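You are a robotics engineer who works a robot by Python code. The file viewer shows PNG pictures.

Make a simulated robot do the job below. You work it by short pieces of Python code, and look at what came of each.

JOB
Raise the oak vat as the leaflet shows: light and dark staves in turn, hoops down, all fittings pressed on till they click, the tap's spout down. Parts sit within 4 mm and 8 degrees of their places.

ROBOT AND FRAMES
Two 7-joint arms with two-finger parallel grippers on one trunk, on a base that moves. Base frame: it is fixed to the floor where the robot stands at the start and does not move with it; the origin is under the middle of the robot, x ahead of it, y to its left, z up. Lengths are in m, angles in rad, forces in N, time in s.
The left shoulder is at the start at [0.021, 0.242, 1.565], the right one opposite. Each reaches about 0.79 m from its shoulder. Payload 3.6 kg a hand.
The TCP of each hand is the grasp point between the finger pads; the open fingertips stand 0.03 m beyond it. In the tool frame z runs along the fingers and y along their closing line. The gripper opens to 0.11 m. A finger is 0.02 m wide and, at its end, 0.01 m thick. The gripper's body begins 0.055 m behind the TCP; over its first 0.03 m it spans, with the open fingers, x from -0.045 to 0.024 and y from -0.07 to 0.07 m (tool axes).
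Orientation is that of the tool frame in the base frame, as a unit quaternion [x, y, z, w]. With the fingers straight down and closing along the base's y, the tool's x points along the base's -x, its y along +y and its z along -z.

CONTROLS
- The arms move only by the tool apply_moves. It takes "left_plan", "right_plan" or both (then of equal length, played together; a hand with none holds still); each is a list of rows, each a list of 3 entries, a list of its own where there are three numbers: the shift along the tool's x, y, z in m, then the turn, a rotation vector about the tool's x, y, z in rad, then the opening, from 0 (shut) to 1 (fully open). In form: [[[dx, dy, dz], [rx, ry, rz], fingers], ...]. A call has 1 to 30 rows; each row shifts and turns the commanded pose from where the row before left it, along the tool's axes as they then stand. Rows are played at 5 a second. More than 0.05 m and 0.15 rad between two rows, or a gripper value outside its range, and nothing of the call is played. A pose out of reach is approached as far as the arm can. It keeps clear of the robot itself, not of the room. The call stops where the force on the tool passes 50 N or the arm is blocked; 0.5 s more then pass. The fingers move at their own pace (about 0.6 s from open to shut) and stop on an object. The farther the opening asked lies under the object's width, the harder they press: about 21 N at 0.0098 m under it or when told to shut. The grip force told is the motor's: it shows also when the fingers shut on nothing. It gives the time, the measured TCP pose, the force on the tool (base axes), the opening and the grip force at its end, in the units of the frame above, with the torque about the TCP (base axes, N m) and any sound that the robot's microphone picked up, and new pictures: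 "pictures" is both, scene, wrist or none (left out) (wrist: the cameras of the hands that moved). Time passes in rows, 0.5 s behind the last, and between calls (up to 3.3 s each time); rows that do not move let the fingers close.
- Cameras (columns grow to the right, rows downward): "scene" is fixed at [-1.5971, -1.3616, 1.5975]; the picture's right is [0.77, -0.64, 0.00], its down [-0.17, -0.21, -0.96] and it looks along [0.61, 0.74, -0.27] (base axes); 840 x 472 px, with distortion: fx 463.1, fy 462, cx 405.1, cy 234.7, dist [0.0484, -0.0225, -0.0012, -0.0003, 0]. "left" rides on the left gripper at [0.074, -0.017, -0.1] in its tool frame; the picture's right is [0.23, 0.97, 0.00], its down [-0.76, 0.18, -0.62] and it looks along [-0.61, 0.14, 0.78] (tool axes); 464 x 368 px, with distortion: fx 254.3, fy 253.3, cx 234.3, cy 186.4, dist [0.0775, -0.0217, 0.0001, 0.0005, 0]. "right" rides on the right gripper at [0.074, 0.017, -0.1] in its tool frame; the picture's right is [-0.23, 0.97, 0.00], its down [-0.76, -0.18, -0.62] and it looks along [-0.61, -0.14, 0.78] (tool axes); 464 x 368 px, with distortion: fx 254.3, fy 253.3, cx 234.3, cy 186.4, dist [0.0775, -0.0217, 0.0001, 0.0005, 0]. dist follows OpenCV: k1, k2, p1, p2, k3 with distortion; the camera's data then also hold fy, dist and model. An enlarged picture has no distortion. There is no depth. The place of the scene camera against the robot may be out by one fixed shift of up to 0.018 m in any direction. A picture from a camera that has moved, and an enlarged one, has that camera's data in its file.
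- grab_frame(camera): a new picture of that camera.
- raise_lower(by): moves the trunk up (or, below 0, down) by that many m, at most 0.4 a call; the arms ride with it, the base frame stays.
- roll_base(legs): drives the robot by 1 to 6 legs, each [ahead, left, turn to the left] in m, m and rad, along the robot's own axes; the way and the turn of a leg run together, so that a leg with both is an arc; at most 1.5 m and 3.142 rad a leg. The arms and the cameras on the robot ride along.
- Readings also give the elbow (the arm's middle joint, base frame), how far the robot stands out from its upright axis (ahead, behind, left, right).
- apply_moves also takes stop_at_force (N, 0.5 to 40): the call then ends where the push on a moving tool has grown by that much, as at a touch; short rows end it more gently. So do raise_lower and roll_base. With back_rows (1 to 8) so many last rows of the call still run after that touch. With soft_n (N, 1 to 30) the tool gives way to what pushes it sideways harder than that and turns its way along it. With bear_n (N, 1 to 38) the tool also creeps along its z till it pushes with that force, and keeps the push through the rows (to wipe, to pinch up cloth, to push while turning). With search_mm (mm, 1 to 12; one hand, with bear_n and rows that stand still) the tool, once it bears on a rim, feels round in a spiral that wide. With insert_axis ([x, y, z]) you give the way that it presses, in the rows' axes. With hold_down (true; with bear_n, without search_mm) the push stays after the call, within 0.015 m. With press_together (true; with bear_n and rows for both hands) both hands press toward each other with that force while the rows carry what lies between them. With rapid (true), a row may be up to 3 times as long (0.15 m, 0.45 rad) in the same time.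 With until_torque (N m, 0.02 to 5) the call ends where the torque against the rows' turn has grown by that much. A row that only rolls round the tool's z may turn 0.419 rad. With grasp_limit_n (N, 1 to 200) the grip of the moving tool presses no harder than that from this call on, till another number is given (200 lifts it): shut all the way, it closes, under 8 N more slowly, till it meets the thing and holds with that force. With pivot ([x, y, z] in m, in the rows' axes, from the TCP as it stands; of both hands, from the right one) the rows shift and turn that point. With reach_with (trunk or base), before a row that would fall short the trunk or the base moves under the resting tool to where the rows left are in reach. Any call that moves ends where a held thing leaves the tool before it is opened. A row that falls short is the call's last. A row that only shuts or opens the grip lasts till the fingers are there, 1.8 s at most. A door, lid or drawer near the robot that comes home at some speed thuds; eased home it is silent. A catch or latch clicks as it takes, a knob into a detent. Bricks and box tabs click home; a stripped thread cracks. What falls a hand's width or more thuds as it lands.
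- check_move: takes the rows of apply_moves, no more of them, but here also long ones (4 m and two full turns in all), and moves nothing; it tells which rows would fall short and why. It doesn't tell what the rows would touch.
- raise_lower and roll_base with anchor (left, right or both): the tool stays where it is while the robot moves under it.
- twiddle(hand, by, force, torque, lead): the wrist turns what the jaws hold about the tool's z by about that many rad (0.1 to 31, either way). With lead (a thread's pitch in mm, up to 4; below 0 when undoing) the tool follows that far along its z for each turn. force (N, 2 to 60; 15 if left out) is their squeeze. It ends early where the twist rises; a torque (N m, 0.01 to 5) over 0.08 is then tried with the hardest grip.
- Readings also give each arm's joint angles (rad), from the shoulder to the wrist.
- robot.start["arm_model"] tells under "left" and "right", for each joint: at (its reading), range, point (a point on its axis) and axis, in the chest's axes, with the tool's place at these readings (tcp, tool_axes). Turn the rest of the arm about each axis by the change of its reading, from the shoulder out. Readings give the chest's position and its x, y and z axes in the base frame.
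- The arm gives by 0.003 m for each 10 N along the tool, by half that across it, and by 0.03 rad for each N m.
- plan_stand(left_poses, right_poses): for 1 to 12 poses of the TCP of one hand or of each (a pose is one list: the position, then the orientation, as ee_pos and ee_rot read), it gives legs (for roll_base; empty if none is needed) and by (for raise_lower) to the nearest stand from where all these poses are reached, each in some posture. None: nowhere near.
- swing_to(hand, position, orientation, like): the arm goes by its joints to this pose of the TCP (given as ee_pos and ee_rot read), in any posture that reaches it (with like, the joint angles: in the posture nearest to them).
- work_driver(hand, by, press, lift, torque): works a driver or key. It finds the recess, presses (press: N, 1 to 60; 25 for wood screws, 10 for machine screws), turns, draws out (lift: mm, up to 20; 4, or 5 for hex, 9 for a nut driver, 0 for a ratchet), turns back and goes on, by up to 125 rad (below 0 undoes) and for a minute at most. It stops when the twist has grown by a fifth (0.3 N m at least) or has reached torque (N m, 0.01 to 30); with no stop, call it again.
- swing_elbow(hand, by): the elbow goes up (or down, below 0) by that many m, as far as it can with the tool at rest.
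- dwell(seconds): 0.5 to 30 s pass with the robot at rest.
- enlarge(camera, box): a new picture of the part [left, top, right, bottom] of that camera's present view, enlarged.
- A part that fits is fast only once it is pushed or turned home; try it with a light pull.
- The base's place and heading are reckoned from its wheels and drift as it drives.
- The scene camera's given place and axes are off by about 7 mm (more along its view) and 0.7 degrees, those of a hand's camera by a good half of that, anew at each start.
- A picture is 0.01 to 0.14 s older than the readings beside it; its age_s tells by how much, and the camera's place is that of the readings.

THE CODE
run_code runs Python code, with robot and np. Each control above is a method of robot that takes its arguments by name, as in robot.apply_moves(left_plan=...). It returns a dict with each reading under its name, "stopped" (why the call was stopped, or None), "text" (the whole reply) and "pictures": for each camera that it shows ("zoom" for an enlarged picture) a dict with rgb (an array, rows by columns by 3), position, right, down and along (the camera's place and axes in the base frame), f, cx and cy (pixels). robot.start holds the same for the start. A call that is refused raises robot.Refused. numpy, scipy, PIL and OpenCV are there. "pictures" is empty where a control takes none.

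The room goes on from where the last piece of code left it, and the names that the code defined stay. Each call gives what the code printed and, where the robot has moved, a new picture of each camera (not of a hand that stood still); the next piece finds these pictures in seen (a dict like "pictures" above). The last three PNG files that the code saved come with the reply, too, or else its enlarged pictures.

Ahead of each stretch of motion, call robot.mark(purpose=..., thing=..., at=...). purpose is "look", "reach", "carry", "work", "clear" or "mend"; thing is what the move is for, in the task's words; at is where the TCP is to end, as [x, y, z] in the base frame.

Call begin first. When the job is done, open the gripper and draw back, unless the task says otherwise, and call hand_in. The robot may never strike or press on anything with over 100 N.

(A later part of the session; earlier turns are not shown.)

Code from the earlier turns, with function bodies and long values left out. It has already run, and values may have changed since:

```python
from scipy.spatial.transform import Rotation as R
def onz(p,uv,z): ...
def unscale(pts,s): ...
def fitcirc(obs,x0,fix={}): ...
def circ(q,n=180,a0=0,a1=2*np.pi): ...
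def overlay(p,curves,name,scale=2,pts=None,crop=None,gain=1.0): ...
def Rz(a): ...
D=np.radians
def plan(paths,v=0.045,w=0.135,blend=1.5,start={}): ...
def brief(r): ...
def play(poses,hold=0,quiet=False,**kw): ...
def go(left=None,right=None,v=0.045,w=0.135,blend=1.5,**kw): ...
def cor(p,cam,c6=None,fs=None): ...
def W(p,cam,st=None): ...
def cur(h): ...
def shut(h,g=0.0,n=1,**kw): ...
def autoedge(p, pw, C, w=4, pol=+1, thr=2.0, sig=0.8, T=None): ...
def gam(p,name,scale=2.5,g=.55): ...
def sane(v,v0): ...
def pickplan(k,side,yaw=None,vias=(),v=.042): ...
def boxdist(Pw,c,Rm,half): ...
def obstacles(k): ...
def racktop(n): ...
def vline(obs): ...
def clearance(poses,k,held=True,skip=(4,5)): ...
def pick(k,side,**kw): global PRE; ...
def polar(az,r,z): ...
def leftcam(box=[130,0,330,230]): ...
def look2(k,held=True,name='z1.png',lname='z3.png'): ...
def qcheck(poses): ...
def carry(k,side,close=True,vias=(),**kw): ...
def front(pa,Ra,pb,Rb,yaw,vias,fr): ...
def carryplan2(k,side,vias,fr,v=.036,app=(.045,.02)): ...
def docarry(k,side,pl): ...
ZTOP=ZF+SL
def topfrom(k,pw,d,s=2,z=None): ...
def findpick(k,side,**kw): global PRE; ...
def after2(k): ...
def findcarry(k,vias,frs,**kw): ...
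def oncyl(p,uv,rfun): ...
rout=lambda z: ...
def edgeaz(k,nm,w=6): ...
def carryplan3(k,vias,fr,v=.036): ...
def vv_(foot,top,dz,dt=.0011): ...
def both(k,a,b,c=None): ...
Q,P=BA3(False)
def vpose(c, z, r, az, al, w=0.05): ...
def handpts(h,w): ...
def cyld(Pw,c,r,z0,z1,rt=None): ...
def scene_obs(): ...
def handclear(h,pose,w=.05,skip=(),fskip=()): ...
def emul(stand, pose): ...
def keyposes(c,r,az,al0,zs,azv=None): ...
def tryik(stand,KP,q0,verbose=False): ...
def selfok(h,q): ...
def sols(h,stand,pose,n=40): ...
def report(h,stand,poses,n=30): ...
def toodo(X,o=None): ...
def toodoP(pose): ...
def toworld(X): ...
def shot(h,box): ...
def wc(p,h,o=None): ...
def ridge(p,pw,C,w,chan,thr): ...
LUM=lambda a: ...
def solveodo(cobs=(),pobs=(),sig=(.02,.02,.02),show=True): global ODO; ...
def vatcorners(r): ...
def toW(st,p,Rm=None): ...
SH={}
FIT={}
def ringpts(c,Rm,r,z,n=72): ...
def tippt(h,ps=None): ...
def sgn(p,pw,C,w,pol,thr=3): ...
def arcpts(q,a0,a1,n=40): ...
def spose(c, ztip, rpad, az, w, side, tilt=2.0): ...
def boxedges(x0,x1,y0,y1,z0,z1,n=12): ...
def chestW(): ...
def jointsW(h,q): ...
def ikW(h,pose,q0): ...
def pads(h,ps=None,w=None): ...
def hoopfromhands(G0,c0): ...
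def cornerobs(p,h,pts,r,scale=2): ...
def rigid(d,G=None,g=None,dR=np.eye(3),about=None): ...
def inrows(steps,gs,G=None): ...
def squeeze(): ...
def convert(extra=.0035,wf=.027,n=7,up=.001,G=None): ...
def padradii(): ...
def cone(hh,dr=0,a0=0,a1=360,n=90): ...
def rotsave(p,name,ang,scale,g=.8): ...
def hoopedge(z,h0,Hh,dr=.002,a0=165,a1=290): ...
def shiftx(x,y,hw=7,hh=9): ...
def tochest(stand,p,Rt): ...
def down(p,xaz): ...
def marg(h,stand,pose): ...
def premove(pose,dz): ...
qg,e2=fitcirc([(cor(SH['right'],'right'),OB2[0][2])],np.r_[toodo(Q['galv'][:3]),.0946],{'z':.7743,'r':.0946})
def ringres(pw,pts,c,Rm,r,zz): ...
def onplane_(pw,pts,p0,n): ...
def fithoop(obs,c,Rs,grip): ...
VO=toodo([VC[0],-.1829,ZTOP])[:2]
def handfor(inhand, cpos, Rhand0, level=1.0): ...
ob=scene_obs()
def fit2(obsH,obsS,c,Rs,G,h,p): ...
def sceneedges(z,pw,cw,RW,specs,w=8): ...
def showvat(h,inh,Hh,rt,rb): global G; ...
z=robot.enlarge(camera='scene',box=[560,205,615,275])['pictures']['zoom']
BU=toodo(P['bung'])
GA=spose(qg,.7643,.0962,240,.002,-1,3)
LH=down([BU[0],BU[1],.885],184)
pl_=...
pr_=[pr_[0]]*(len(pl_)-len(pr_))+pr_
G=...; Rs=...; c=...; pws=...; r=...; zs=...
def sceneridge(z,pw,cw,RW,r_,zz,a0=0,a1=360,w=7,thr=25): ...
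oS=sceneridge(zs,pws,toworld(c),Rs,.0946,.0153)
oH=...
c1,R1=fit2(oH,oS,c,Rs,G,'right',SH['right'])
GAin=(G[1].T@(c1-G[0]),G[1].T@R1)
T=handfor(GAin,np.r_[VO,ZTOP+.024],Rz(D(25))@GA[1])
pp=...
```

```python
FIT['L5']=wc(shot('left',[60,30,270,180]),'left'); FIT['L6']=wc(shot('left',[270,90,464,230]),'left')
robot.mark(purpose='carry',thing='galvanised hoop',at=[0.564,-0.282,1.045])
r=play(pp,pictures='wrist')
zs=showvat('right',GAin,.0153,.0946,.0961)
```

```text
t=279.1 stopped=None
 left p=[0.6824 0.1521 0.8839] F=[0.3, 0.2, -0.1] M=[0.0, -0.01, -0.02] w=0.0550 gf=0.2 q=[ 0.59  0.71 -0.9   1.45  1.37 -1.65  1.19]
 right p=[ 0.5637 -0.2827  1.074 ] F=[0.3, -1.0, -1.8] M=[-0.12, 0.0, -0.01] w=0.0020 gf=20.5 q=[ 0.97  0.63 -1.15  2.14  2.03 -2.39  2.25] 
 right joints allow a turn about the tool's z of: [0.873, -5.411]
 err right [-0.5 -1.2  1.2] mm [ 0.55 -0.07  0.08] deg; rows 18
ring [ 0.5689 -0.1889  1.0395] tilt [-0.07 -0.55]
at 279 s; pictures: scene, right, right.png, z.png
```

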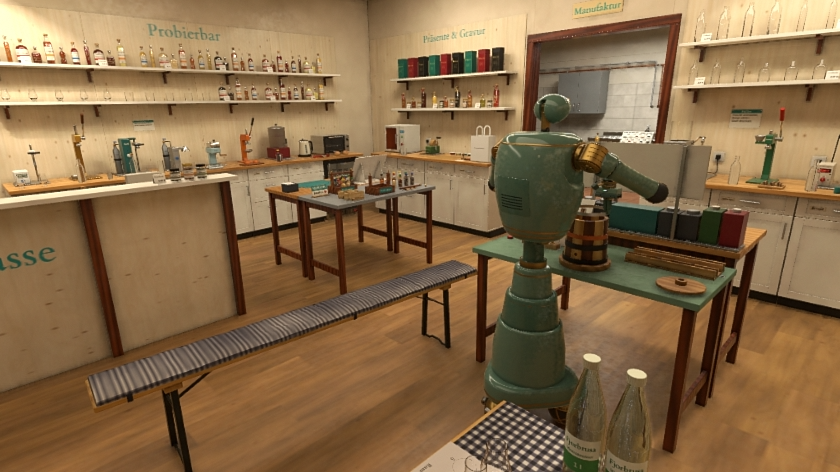

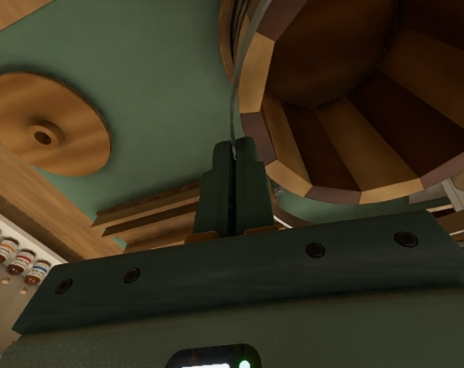

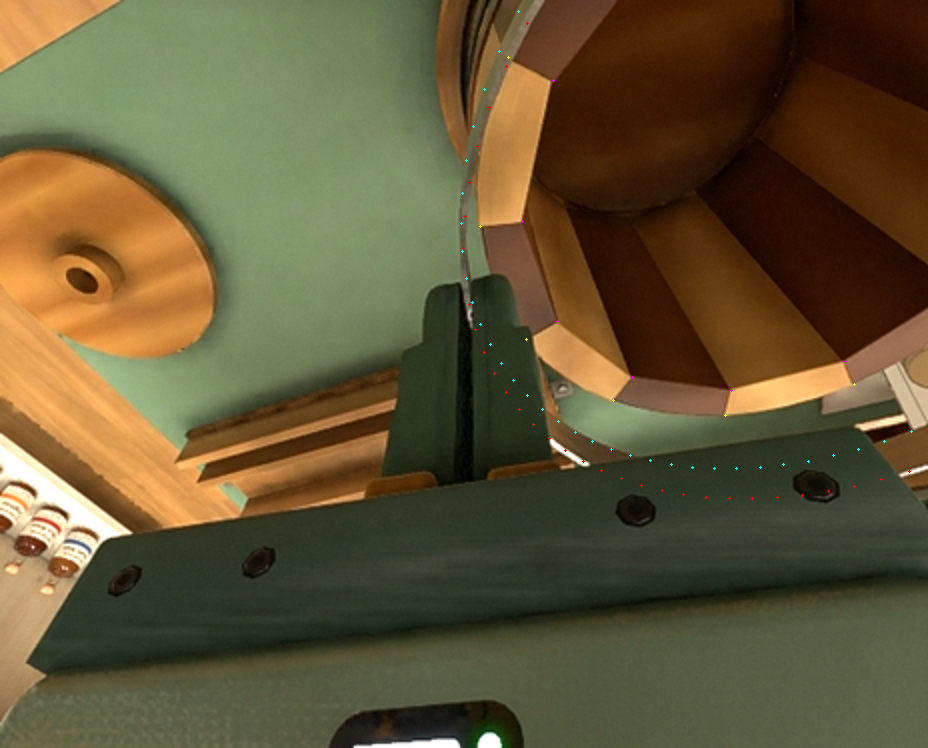

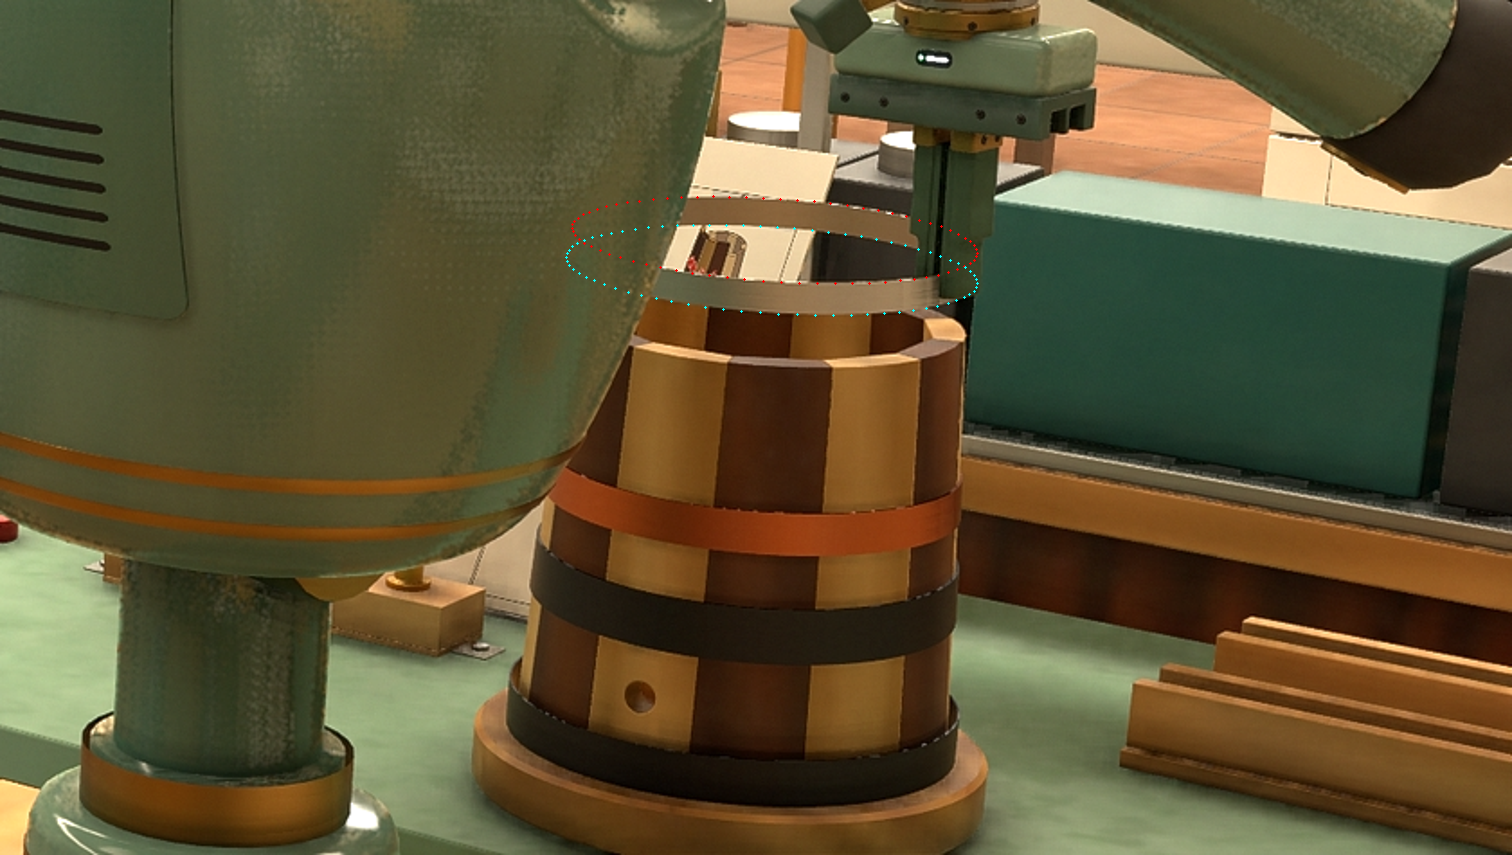

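```python
PO=[cornerobs(SH['right'],'right',[(552,81),(523,221),(555,322),(630,378),(730,391),(840,362)],.0787),cornerobs(SH['right'],'right',[(510,60),(483,227),(614,400),(724,415),(853,383)],.0924)]
dd=np.concatenate([onz(cor(po[0],po[1]),po[2],ZTOP)-toodo(po[3]) for po in PO]); print(dd.mean(0)*1e3,dd.std(0)*1e3)
VR=VO+dd.mean(0)[:2]
T=handfor(GAin,np.r_[VR,ZTOP],T[1]); T=(np.r_[T[0][:2],ZTOP+.0312],T[1])
r=go(right=[(T[0]+[0,0,.016],T[1],0.),(T[0],T[1],0.)],v=.006,w=.05,blend=1,stop_at_force=3,pictures='wrist')
zs=showvat('right',GAin,.0153,.0946,.0961)
```

```text
[-0.1034 -0.456   0.    ] [0.4576 0.7056 0.    ]
t=280.8 stopped=None
 left p=[0.6824 0.1522 0.8839] F=[0.2, 0.1, 0.1] M=[-0.01, 0.0, 0.03] w=0.0550 gf=0.0 q=[ 0.59  0.71 -0.9   1.45  1.38 -1.66  1.19]
 right p=[ 0.5635 -0.2822  1.0443] F=[0.3, 0.0, -0.9] M=[-0.1, -0.01, -0.02] w=0.0020 gf=20.9 q=[ 0.88  0.61 -1.13  2.1   1.92 -2.38  2.2 ] 
 right joints allow a turn about the tool's z of: [0.873, -5.411]
 err right [ 0.1  0.3 -0.2] mm [-0.07  0.2   0.07] deg; rows 6
ring [ 0.5693 -0.1882  1.0088] tilt [0.2  0.07]
at 281 s; pictures: scene, right, right.png, z.png
```

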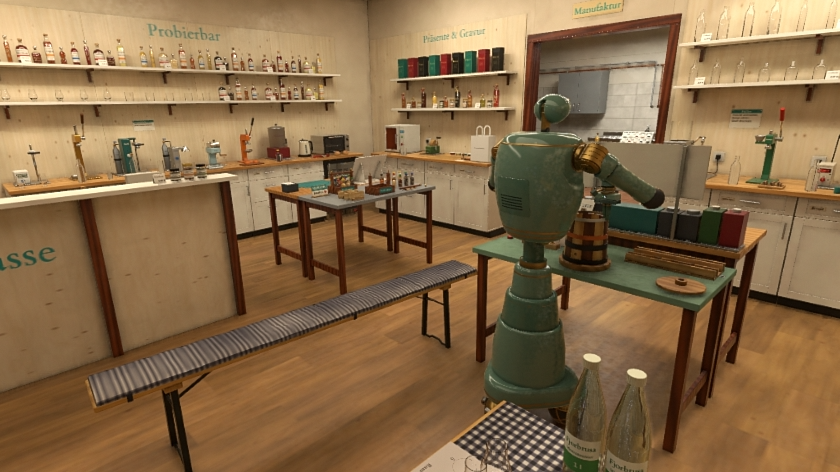

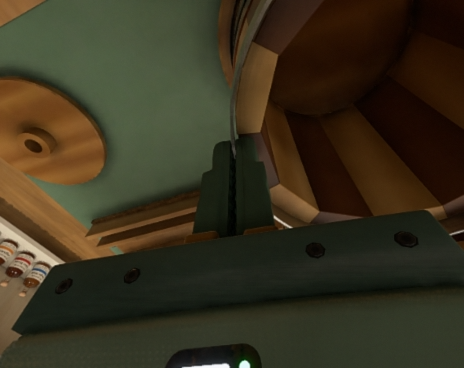

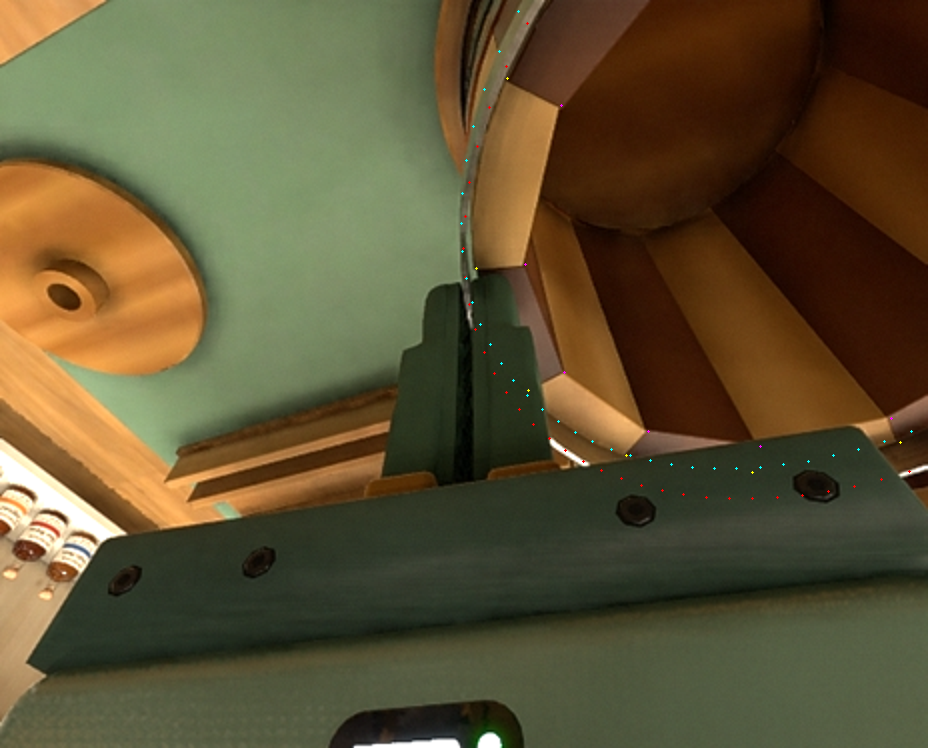

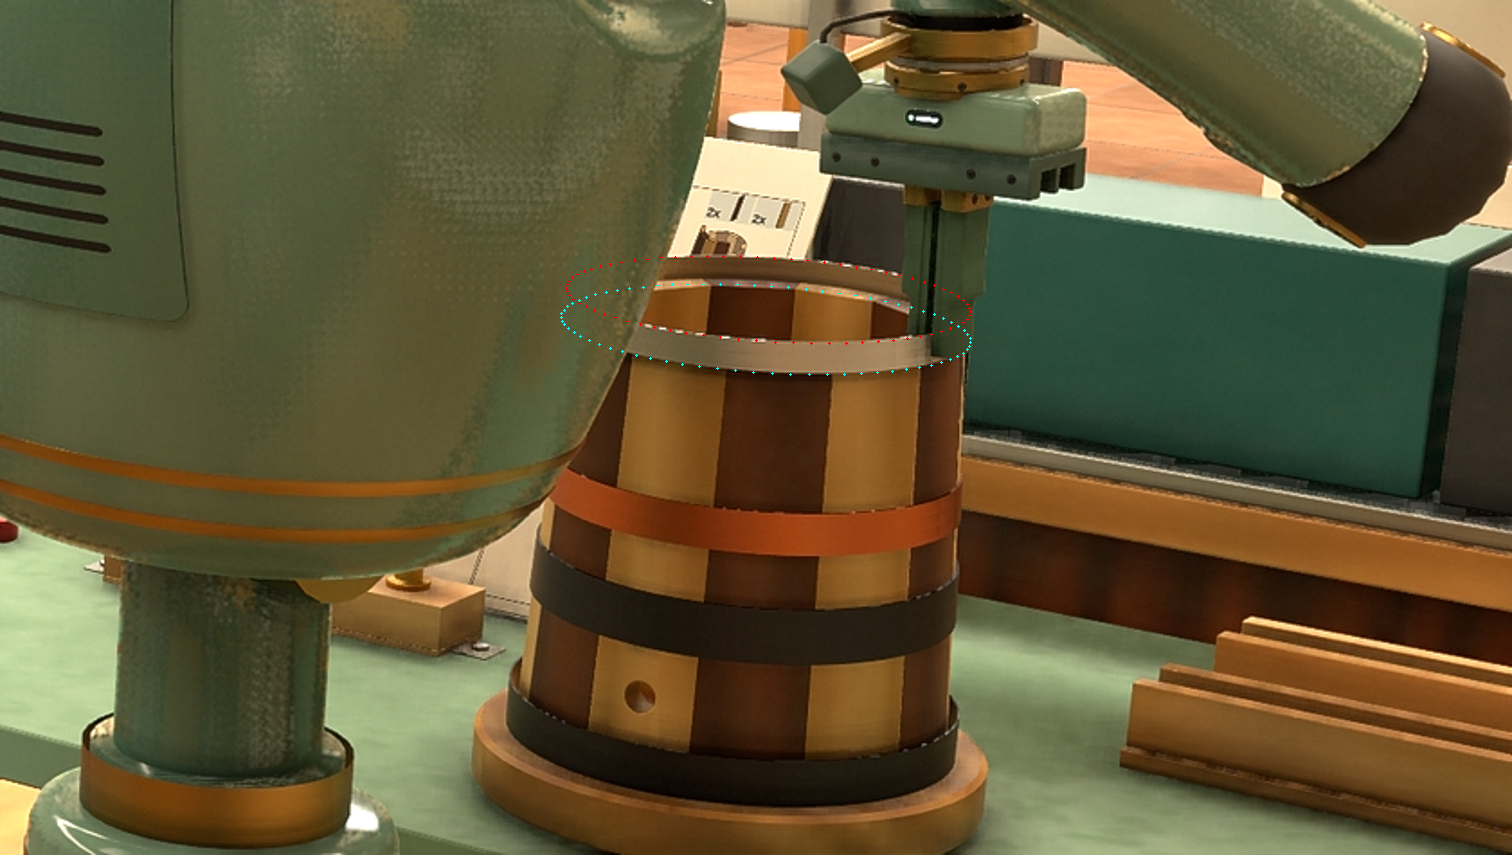

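```python
robot.mark(purpose='clear',thing='galvanised hoop',at=list(map(float,T[0])))
r=shut('right',.12,1); brief(r)
z=robot.enlarge(camera='scene',box=[560,205,615,275])['pictures']['zoom']; pw=W(z,'scene')
overlay(pw,[cone(.221,0,190,320,30),cone(.198,.002,190,320,30),cone(.1827,.002,190,320,30)],'z.png',1.8,gain=1.5)
print(hoopedge(z,.072,.028,a0=185),hoopedge(z,.1265,.0215,a0=185))
```

```text
t=281.4 stopped=None
 left p=[0.6824 0.1521 0.8839] F=[-0.4, -0.8, 1.0] M=[0.02, 0.01, 0.03] w=0.0550 gf=0.2 q=[ 0.59  0.71 -0.9   1.45  1.38 -1.66  1.19]
 right p=[ 0.5639 -0.282   1.044 ] F=[-0.9, 0.2, 1.1] M=[-0.01, 0.01, 0.01] w=0.0133 gf=0.1 q=[ 0.88  0.6  -1.13  2.1   1.92 -2.38  2.19] 
 right joints allow a turn about the tool's z of: [0.873, -5.411]
[(0.0718, array([0.7, 0.9]), 55), (0.1, array([0.2, 0.8]), 59)] [(0.1265, array([-0.9, -0.1]), 55), (0.1478, array([1.1, 2.1]), 59)]
at 281 s; pictures: scene, right, z.png
```

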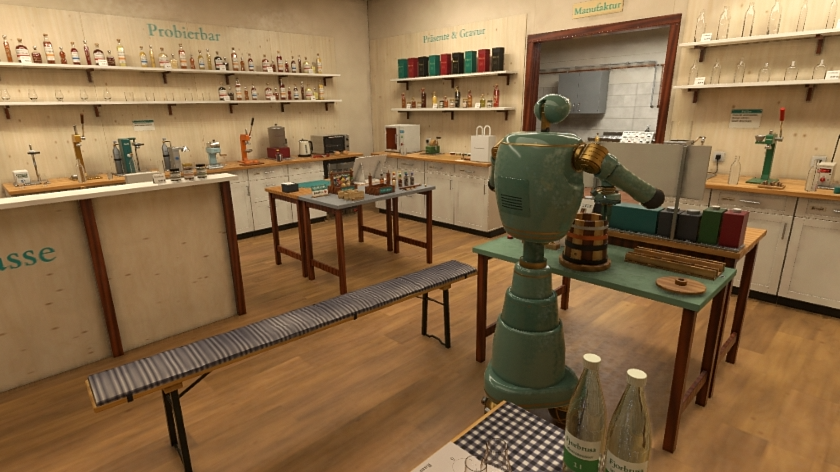

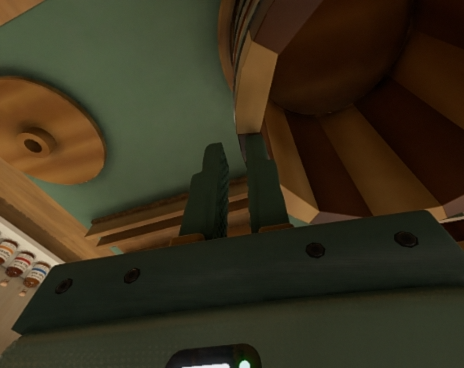

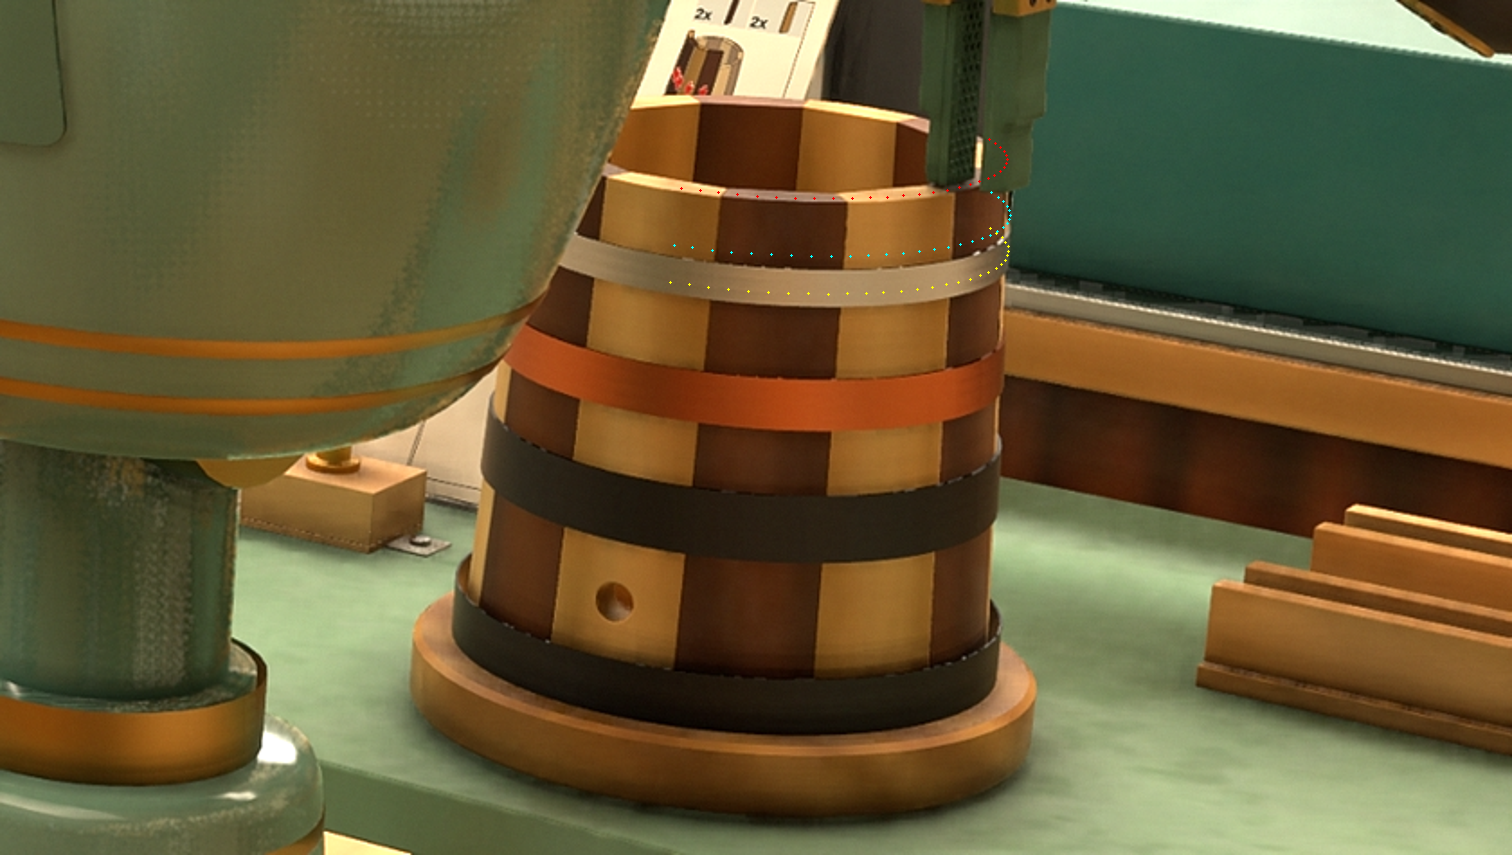

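```python
LD=toodo([.5917,-.6301,.7985]); LIDH=down([LD[0],LD[1],.852],158); G=cur('right')
pp=plan({'right':[(G[0]+[0,-.012,.025],None,.2),(G[0]+[.01,-.12,.02],None,.4),(LIDH[0]+[0,.02,.07],LIDH[1],.6),(LIDH[0],LIDH[1],.6)]},v=.04,w=.12,blend=2)
print(len(pp['right']),qcheck(pp),[handclear('right',(toworld(x),Rm),g*.11)[0][1] for x,Rm,g in pp['right']])
robot.mark(purpose='reach',thing='lid',at=[float(LD[0]),float(LD[1]),.81])
r=play(pp,pictures='wrist')
p=shot('right',[0,0,464,368]); SH['right']=p
overlay(cor(p,'right'),[arcpts([LD[0],LD[1],.7784,.0942],0,360,90),arcpts([LD[0],LD[1],.7985,.0215],0,360,40),arcpts([LD[0],LD[1],.7985,.0105],0,360,24),arcpts([LD[0],LD[1],.7784,.0215],0,360,40)],'right.png',2,gain=1.4)
ZC=shot('right',[180,80,290,190]); gam(ZC,'z.png',2,.7)
```

```text
15 every row is in reach [-1, 7, 19, 43, 73, 101, 118, 136, 162, 178, 156, 132, 99, 72, 63]
t=285.1 stopped=None
 left p=[0.6823 0.152  0.884 ] F=[0.4, 0.1, -0.4] M=[-0.02, -0.01, -0.02] w=0.0550 gf=0.0 q=[ 0.59  0.7  -0.9   1.45  1.37 -1.65  1.19]
 right p=[ 0.5853 -0.6346  0.8525] F=[0.8, -0.4, 0.4] M=[0.01, 0.03, 0.0] w=0.0656 gf=0.1 q=[ 0.35  0.84 -0.5   1.16  1.37 -1.48  0.73] 
 right joints allow a turn about the tool's z of: [2.269, -3.665]
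 err right [-0.8  0.7  1.3] mm [-0.14 -0.23  0.19] deg; rows 14
at 285 s; pictures: scene, right, right.png, z.png
```

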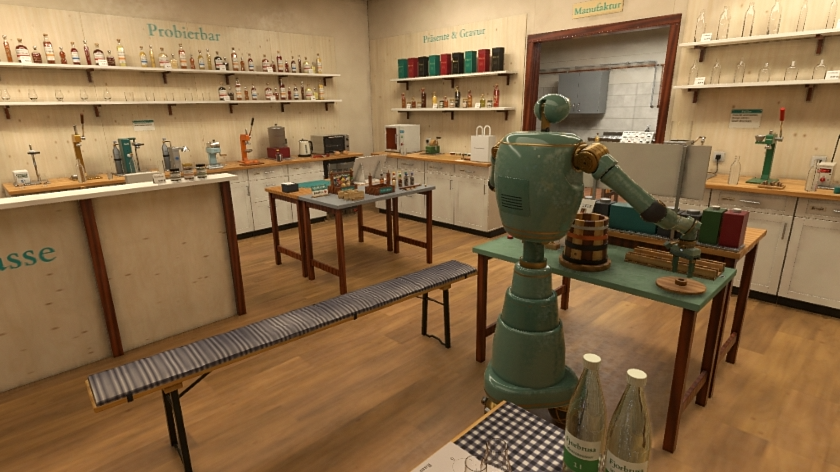

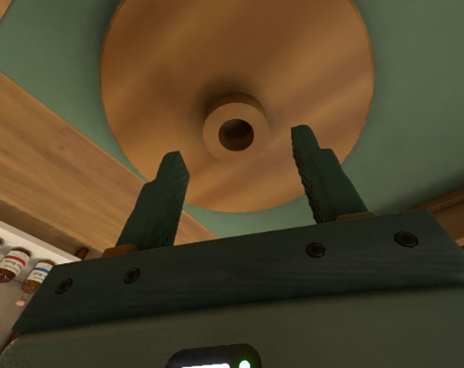

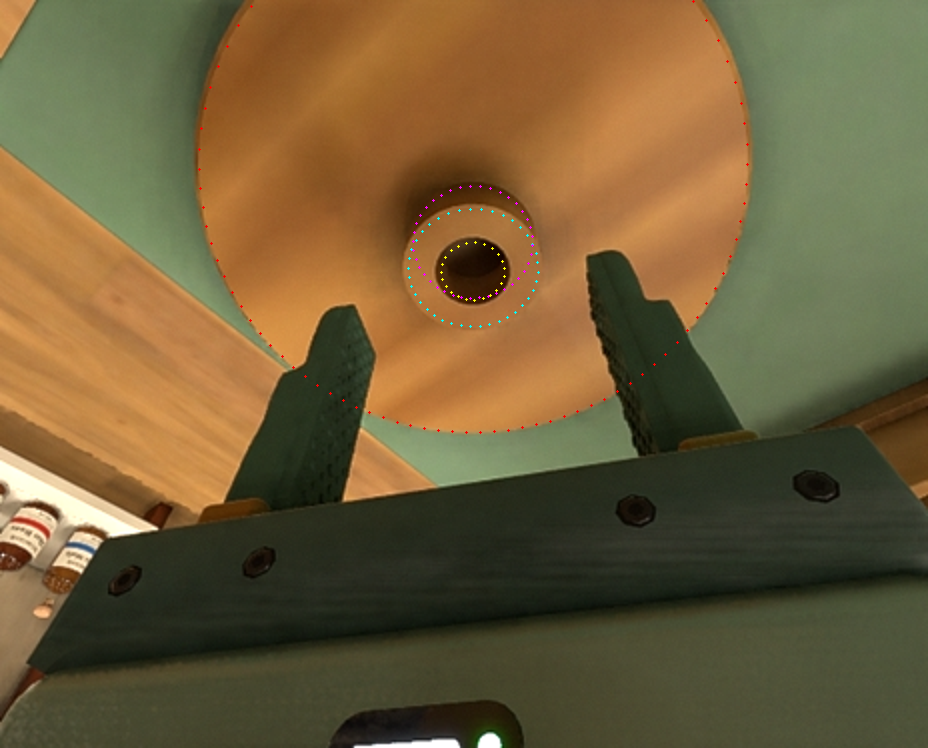

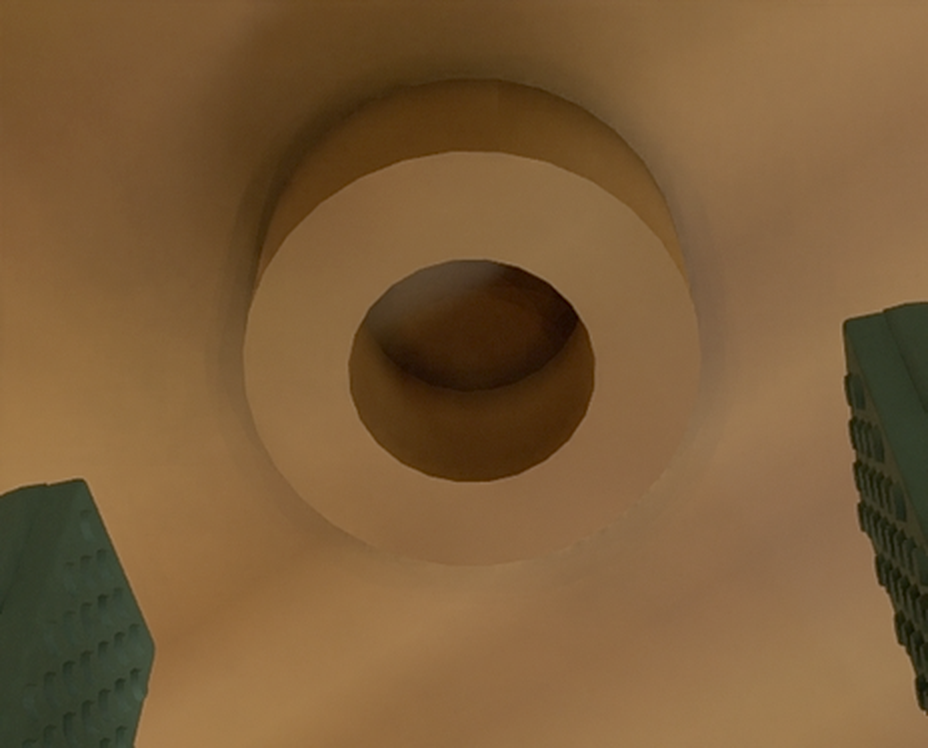

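```python
pc=cor(ZC,'right')
def edgefit(p,pc,q,a0=0,a1=360,w=8,fix=None,thr=1.0,n=72):
    pts,o=autoedge(p,pc,arcpts(q,a0,a1,n),w,0,thr); qq,e=fitcirc([(pc,pts)],q,fix or {'z':q[2]})
    d=np.abs(np.hypot(*(onz(pc,pts,qq[2])[:,:2]-qq[:2]).T)-qq[3]); pts=pts[d<max(2.5*np.median(d),1e-4)]; qq,e=fitcirc([(pc,pts)],qq,fix or {'z':q[2]}); return qq,e,pts
qh,e,ph=edgefit(ZC,pc,[LD[0],LD[1],.7985,.012]); print('hole',qh,e,len(ph))
qo,e,_=edgefit(ZC,pc,[qh[0],qh[1],.7985,.0225],70,250); print('collar',qo,e)
print('base',fitcirc([(pc,unscale(np.array([(290,185),(370,105),(480,79),(580,108),(660,195)],float),2))],[qh[0],qh[1],.778,qo[3]],{'x':qh[0],'y':qh[1],'r':qo[3]}))
print('floor',fitcirc([(pc,unscale(np.array([(368,328),(410,374),(470,390),(540,368),(578,322)],float),2))],[qh[0],qh[1],.778,qh[3]],{'x':qh[0],'y':qh[1],'r':qh[3]}))
ql,e,_=edgefit(SH['right'],cor(SH['right'],'right'),[qh[0],qh[1],.775,.096],0,360,3,thr=2); print('disc',ql,e)
LG=down([qh[0],qh[1],.8100],158)
r=go(right=[(LG[0],LG[1],.55)],v=.012,w=.1,blend=1,stop_at_force=6)
r=shut('right',0.,2,pictures='wrist'); brief(r); GP=cur('right'); print((GP[0]-LG[0])*1e3)
```

```text
hole [ 0.586  -0.6355  0.7985  0.0125] 2.880757470281394e-05 72
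collar [ 0.586  -0.6354  0.7985  0.0231] 3.104720259860625e-05
base (array([ 0.586 , -0.6355,  0.7792,  0.0231]), 0.00021059896727110156)
floor (array([ 0.586 , -0.6355,  0.7784,  0.0125]), 8.170403894393379e-05)
disc [ 0.5872 -0.6362  0.775   0.0962] 0.00018903444283156076
t=287.2 stopped=None
 left p=[0.6824 0.152  0.8839] F=[-0.6, 0.5, 0.2] M=[-0.01, 0.01, -0.02] w=0.0550 gf=0.0 q=[ 0.59  0.7  -0.9   1.45  1.37 -1.65  1.19]
 right p=[ 0.5897 -0.6366  0.8086] F=[-0.4, -0.2, 0.3] M=[0.0, 0.02, -0.02] w=0.0609 gf=0.0 q=[ 0.42  0.73 -0.52  0.92  1.3  -1.36  0.57] 
 right joints allow a turn about the tool's z of: [2.443, -3.491]
 err right [ 3.3 -0.9 -0.3] mm [ 0.13 -0.02  0.2 ] deg; rows 5
t=288.2 stopped=None
 left p=[0.6824 0.1519 0.884 ] F=[0.6, -0.2, 0.0] M=[0.02, -0.02, 0.0] w=0.0550 gf=0.0 q=[ 0.59  0.7  -0.9   1.45  1.37 -1.65  1.19]
 right p=[ 0.5881 -0.6357  0.8105] F=[0.3, -0.3, 0.0] M=[0.03, -0.02, 0.05] w=0.0431 gf=21.0 q=[ 0.42  0.73 -0.52  0.92  1.3  -1.36  0.57] 
 right joints allow a turn about the tool's z of: [2.443, -3.491]
[ 2.3708 -0.5835 -0.0752]
at 288 s; pictures: scene, right
```

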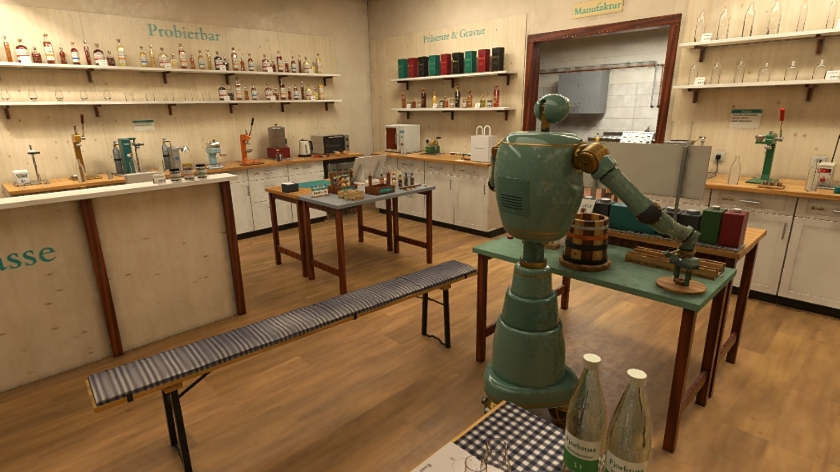

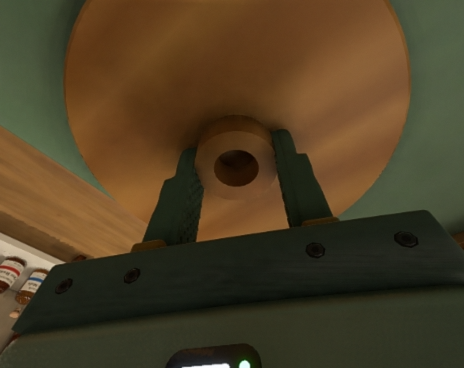

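```python
robot.mark(purpose='carry',thing='lid',at=[0.571,-0.188,1.054])
r=go(right=[(GP[0]+[-.003,0,.04],GP[1],0.)],v=.018,blend=1,pictures='wrist')
G=cur('right'); Rs=G[1]@GP[1].T; c=G[0]+Rs@(np.array([qh[0],qh[1],.7985])-GP[0])
def ringedges(p,pw,c,Rm,r_,zz,a0,a1,w,thr=1.,n=60,s=2e-4):
    a=D(np.linspace(a0,a1,n)); C=c+np.c_[r_*np.cos(a),r_*np.sin(a),np.full(n,zz)]@Rm.T; pts,o=autoedge(p,pw,C,w,0,thr); return (pw,pts,r_,zz,s)
p=shot('right',[0,0,464,368]); zc_=shot('right',[180,100,295,215]); SH['right']=p
oL=[ringedges(zc_,cor(zc_,'right'),c,Rs,.0125,0,0,360,9)]
c1,R1=fithoop(oL,c,Rs,c); print((c1-c)*1e3)
overlay(cor(p,'right'),[ringpts(c,Rs,.0125,0,24),ringpts(c,Rs,.0231,0,36),ringpts(c,Rs,.0962,-.0225)],'right.png',2,gain=1.4)
zs=robot.enlarge(camera='scene',box=[650,245,715,300])['pictures']['zoom']; pws=W(zs,'scene')
overlay(pws,[toworld(ringpts(c,Rs,.0942,-.020)),toworld(ringpts(c,Rs,.0962,-.0305))],'z.png',1.5,gain=1.3)
```

```text
t=289.5 stopped=None
 left p=[0.6825 0.1518 0.8839] F=[-0.4, -0.9, -0.6] M=[0.0, 0.01, -0.04] w=0.0550 gf=0.1 q=[ 0.59  0.7  -0.9   1.45  1.37 -1.65  1.19]
 right p=[ 0.5845 -0.6364  0.8494] F=[0.6, -0.1, -3.4] M=[0.0, -0.02, 0.02] w=0.0424 gf=19.3 q=[ 0.36  0.83 -0.49  1.13  1.37 -1.48  0.71] 
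 right joints allow a turn about the tool's z of: [2.269, -3.665]
 err right [-0.6 -0.7 -0.3] mm [ 0.04 -0.11 -0.07] deg; rows 4
fit [ 0.18 -0.04  0.  ] [ 0.9 -0.2 -0. ] res 0.14
[ 0.9225 -0.2392 -0.0169]
at 289 s; pictures: scene, right, right.png, z.png
```

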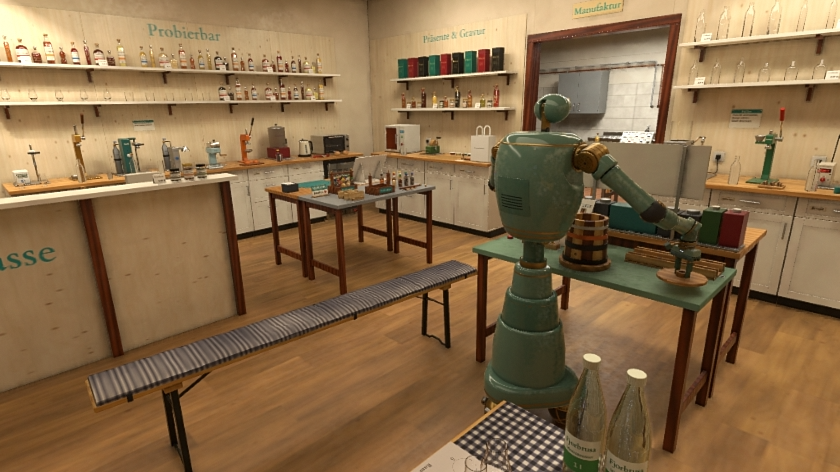

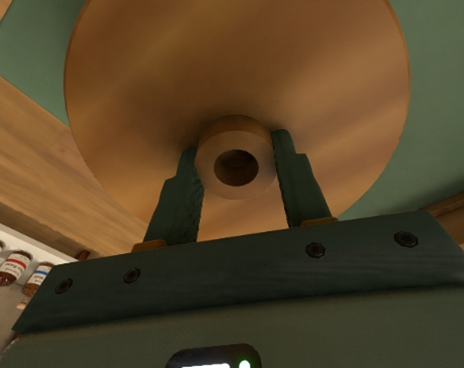

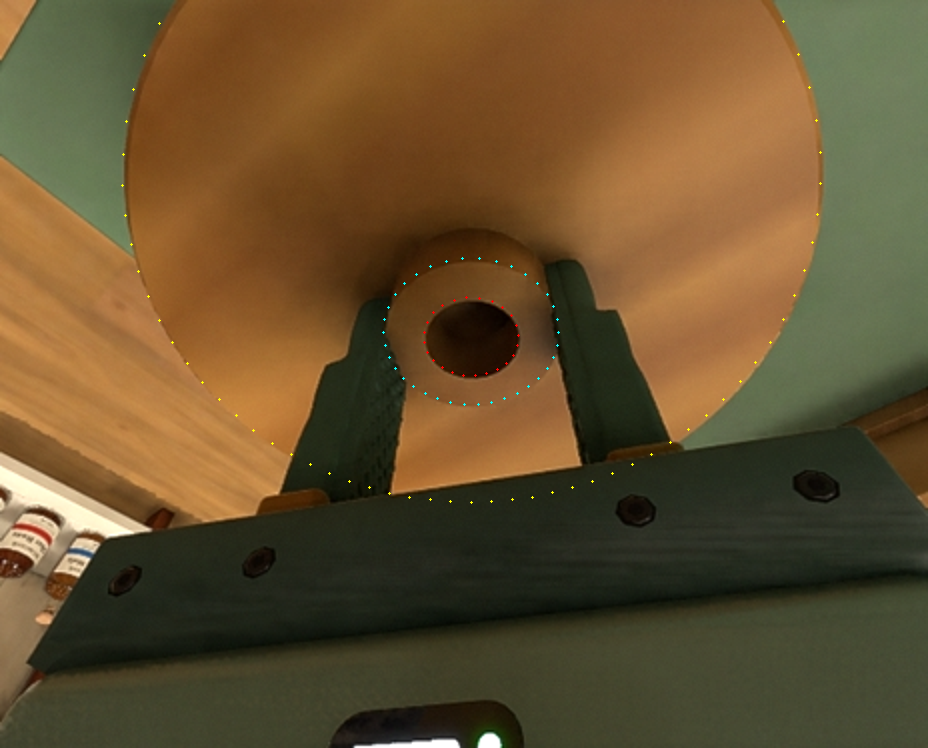

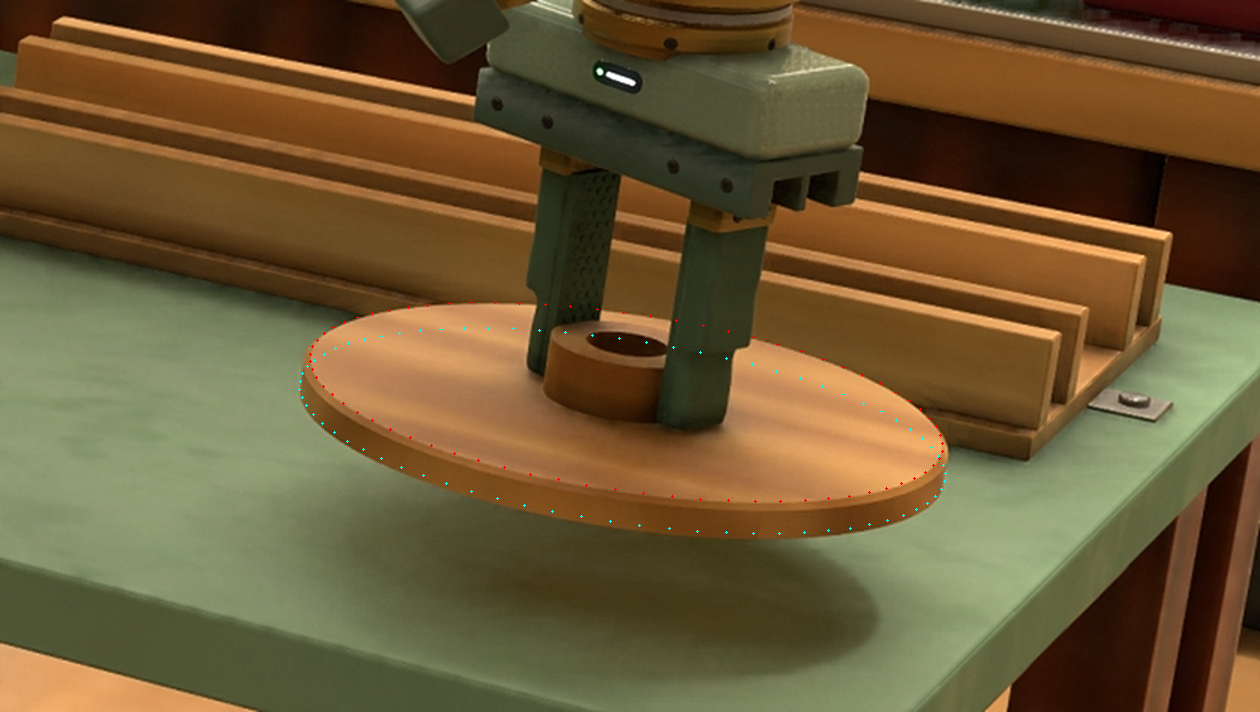

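```python
LIDin=(G[1].T@((c+c1*3)/4-G[0]),G[1].T@Rs); print(LIDin[0])
T=handfor(LIDin,np.r_[VR,ZTOP+.0395+.02],Rz(D(32))@G[1]); print(T[0])
pp=plan({'right':[([.585,-.60,.95],Rz(D(5))@G[1],0.),([.58,-.45,1.10],Rz(D(18))@G[1],0.),(T[0]+[0,-.05,.012],T[1],0.),(T[0],T[1],0.)]},v=.036,w=.1,blend=2.5); print(len(pp['right']),qcheck(pp))
cl=[ob['vat'](toworld(ringpts(x+Rm@LIDin[0],Rm@LIDin[1],.0965,-.04))).round(3) for x,Rm,g in pp['right']]; print(min(cl))
if min(cl)>.015:
    r=play(pp,pictures='wrist')
    G=cur('right'); c=G[0]+G[1]@LIDin[0]; Rs=G[1]@LIDin[1]; print(c,np.degrees(Rs[:2,2]))
    zs=robot.enlarge(camera='scene',box=[555,180,620,250])['pictures']['zoom']; pws=W(zs,'scene')
    overlay(pws,[toworld(ringpts(c,Rs,.0942,-.020)),toworld(ringpts(c,Rs,.0962,-.032)),vatcorners(.0924)],'z.png',1.8,gain=1.3)
    p=shot('right',[0,0,464,368]); overlay(cor(p,'right'),[ringpts(c,Rs,.0125,0,24),ringpts(c,Rs,.0962,-.0225),toodo(circ(Q['h0b']))[::3]],'right.png',2,gain=1.4)
```

```text
[ 0.0017 -0.0003  0.0114]
[ 0.5711 -0.1879  1.0843]
20 every row is in reach
0.019
t=294.2 stopped=None
 left p=[0.6825 0.1521 0.8838] F=[-0.3, -0.3, 0.3] M=[-0.07, 0.0, 0.0] w=0.0550 gf=0.1 q=[ 0.59  0.7  -0.9   1.44  1.37 -1.65  1.18]
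 right p=[ 0.5712 -0.1866  1.0807] F=[-1.1, 0.2, -3.0] M=[0.03, 0.0, 0.0] w=0.0424 gf=19.6 q=[ 1.04  0.34 -1.23  1.98  2.04 -2.42  2.16] 
 right joints allow a turn about the tool's z of: [1.047, -5.411]
 err right [-0.6  0.7 -2.9] mm [-0.31  0.09 -0.25] deg; rows 19
[ 0.5688 -0.1878  1.07  ] [0.0861 0.3057]
at 294 s; pictures: scene, right, z.png, right.png
```

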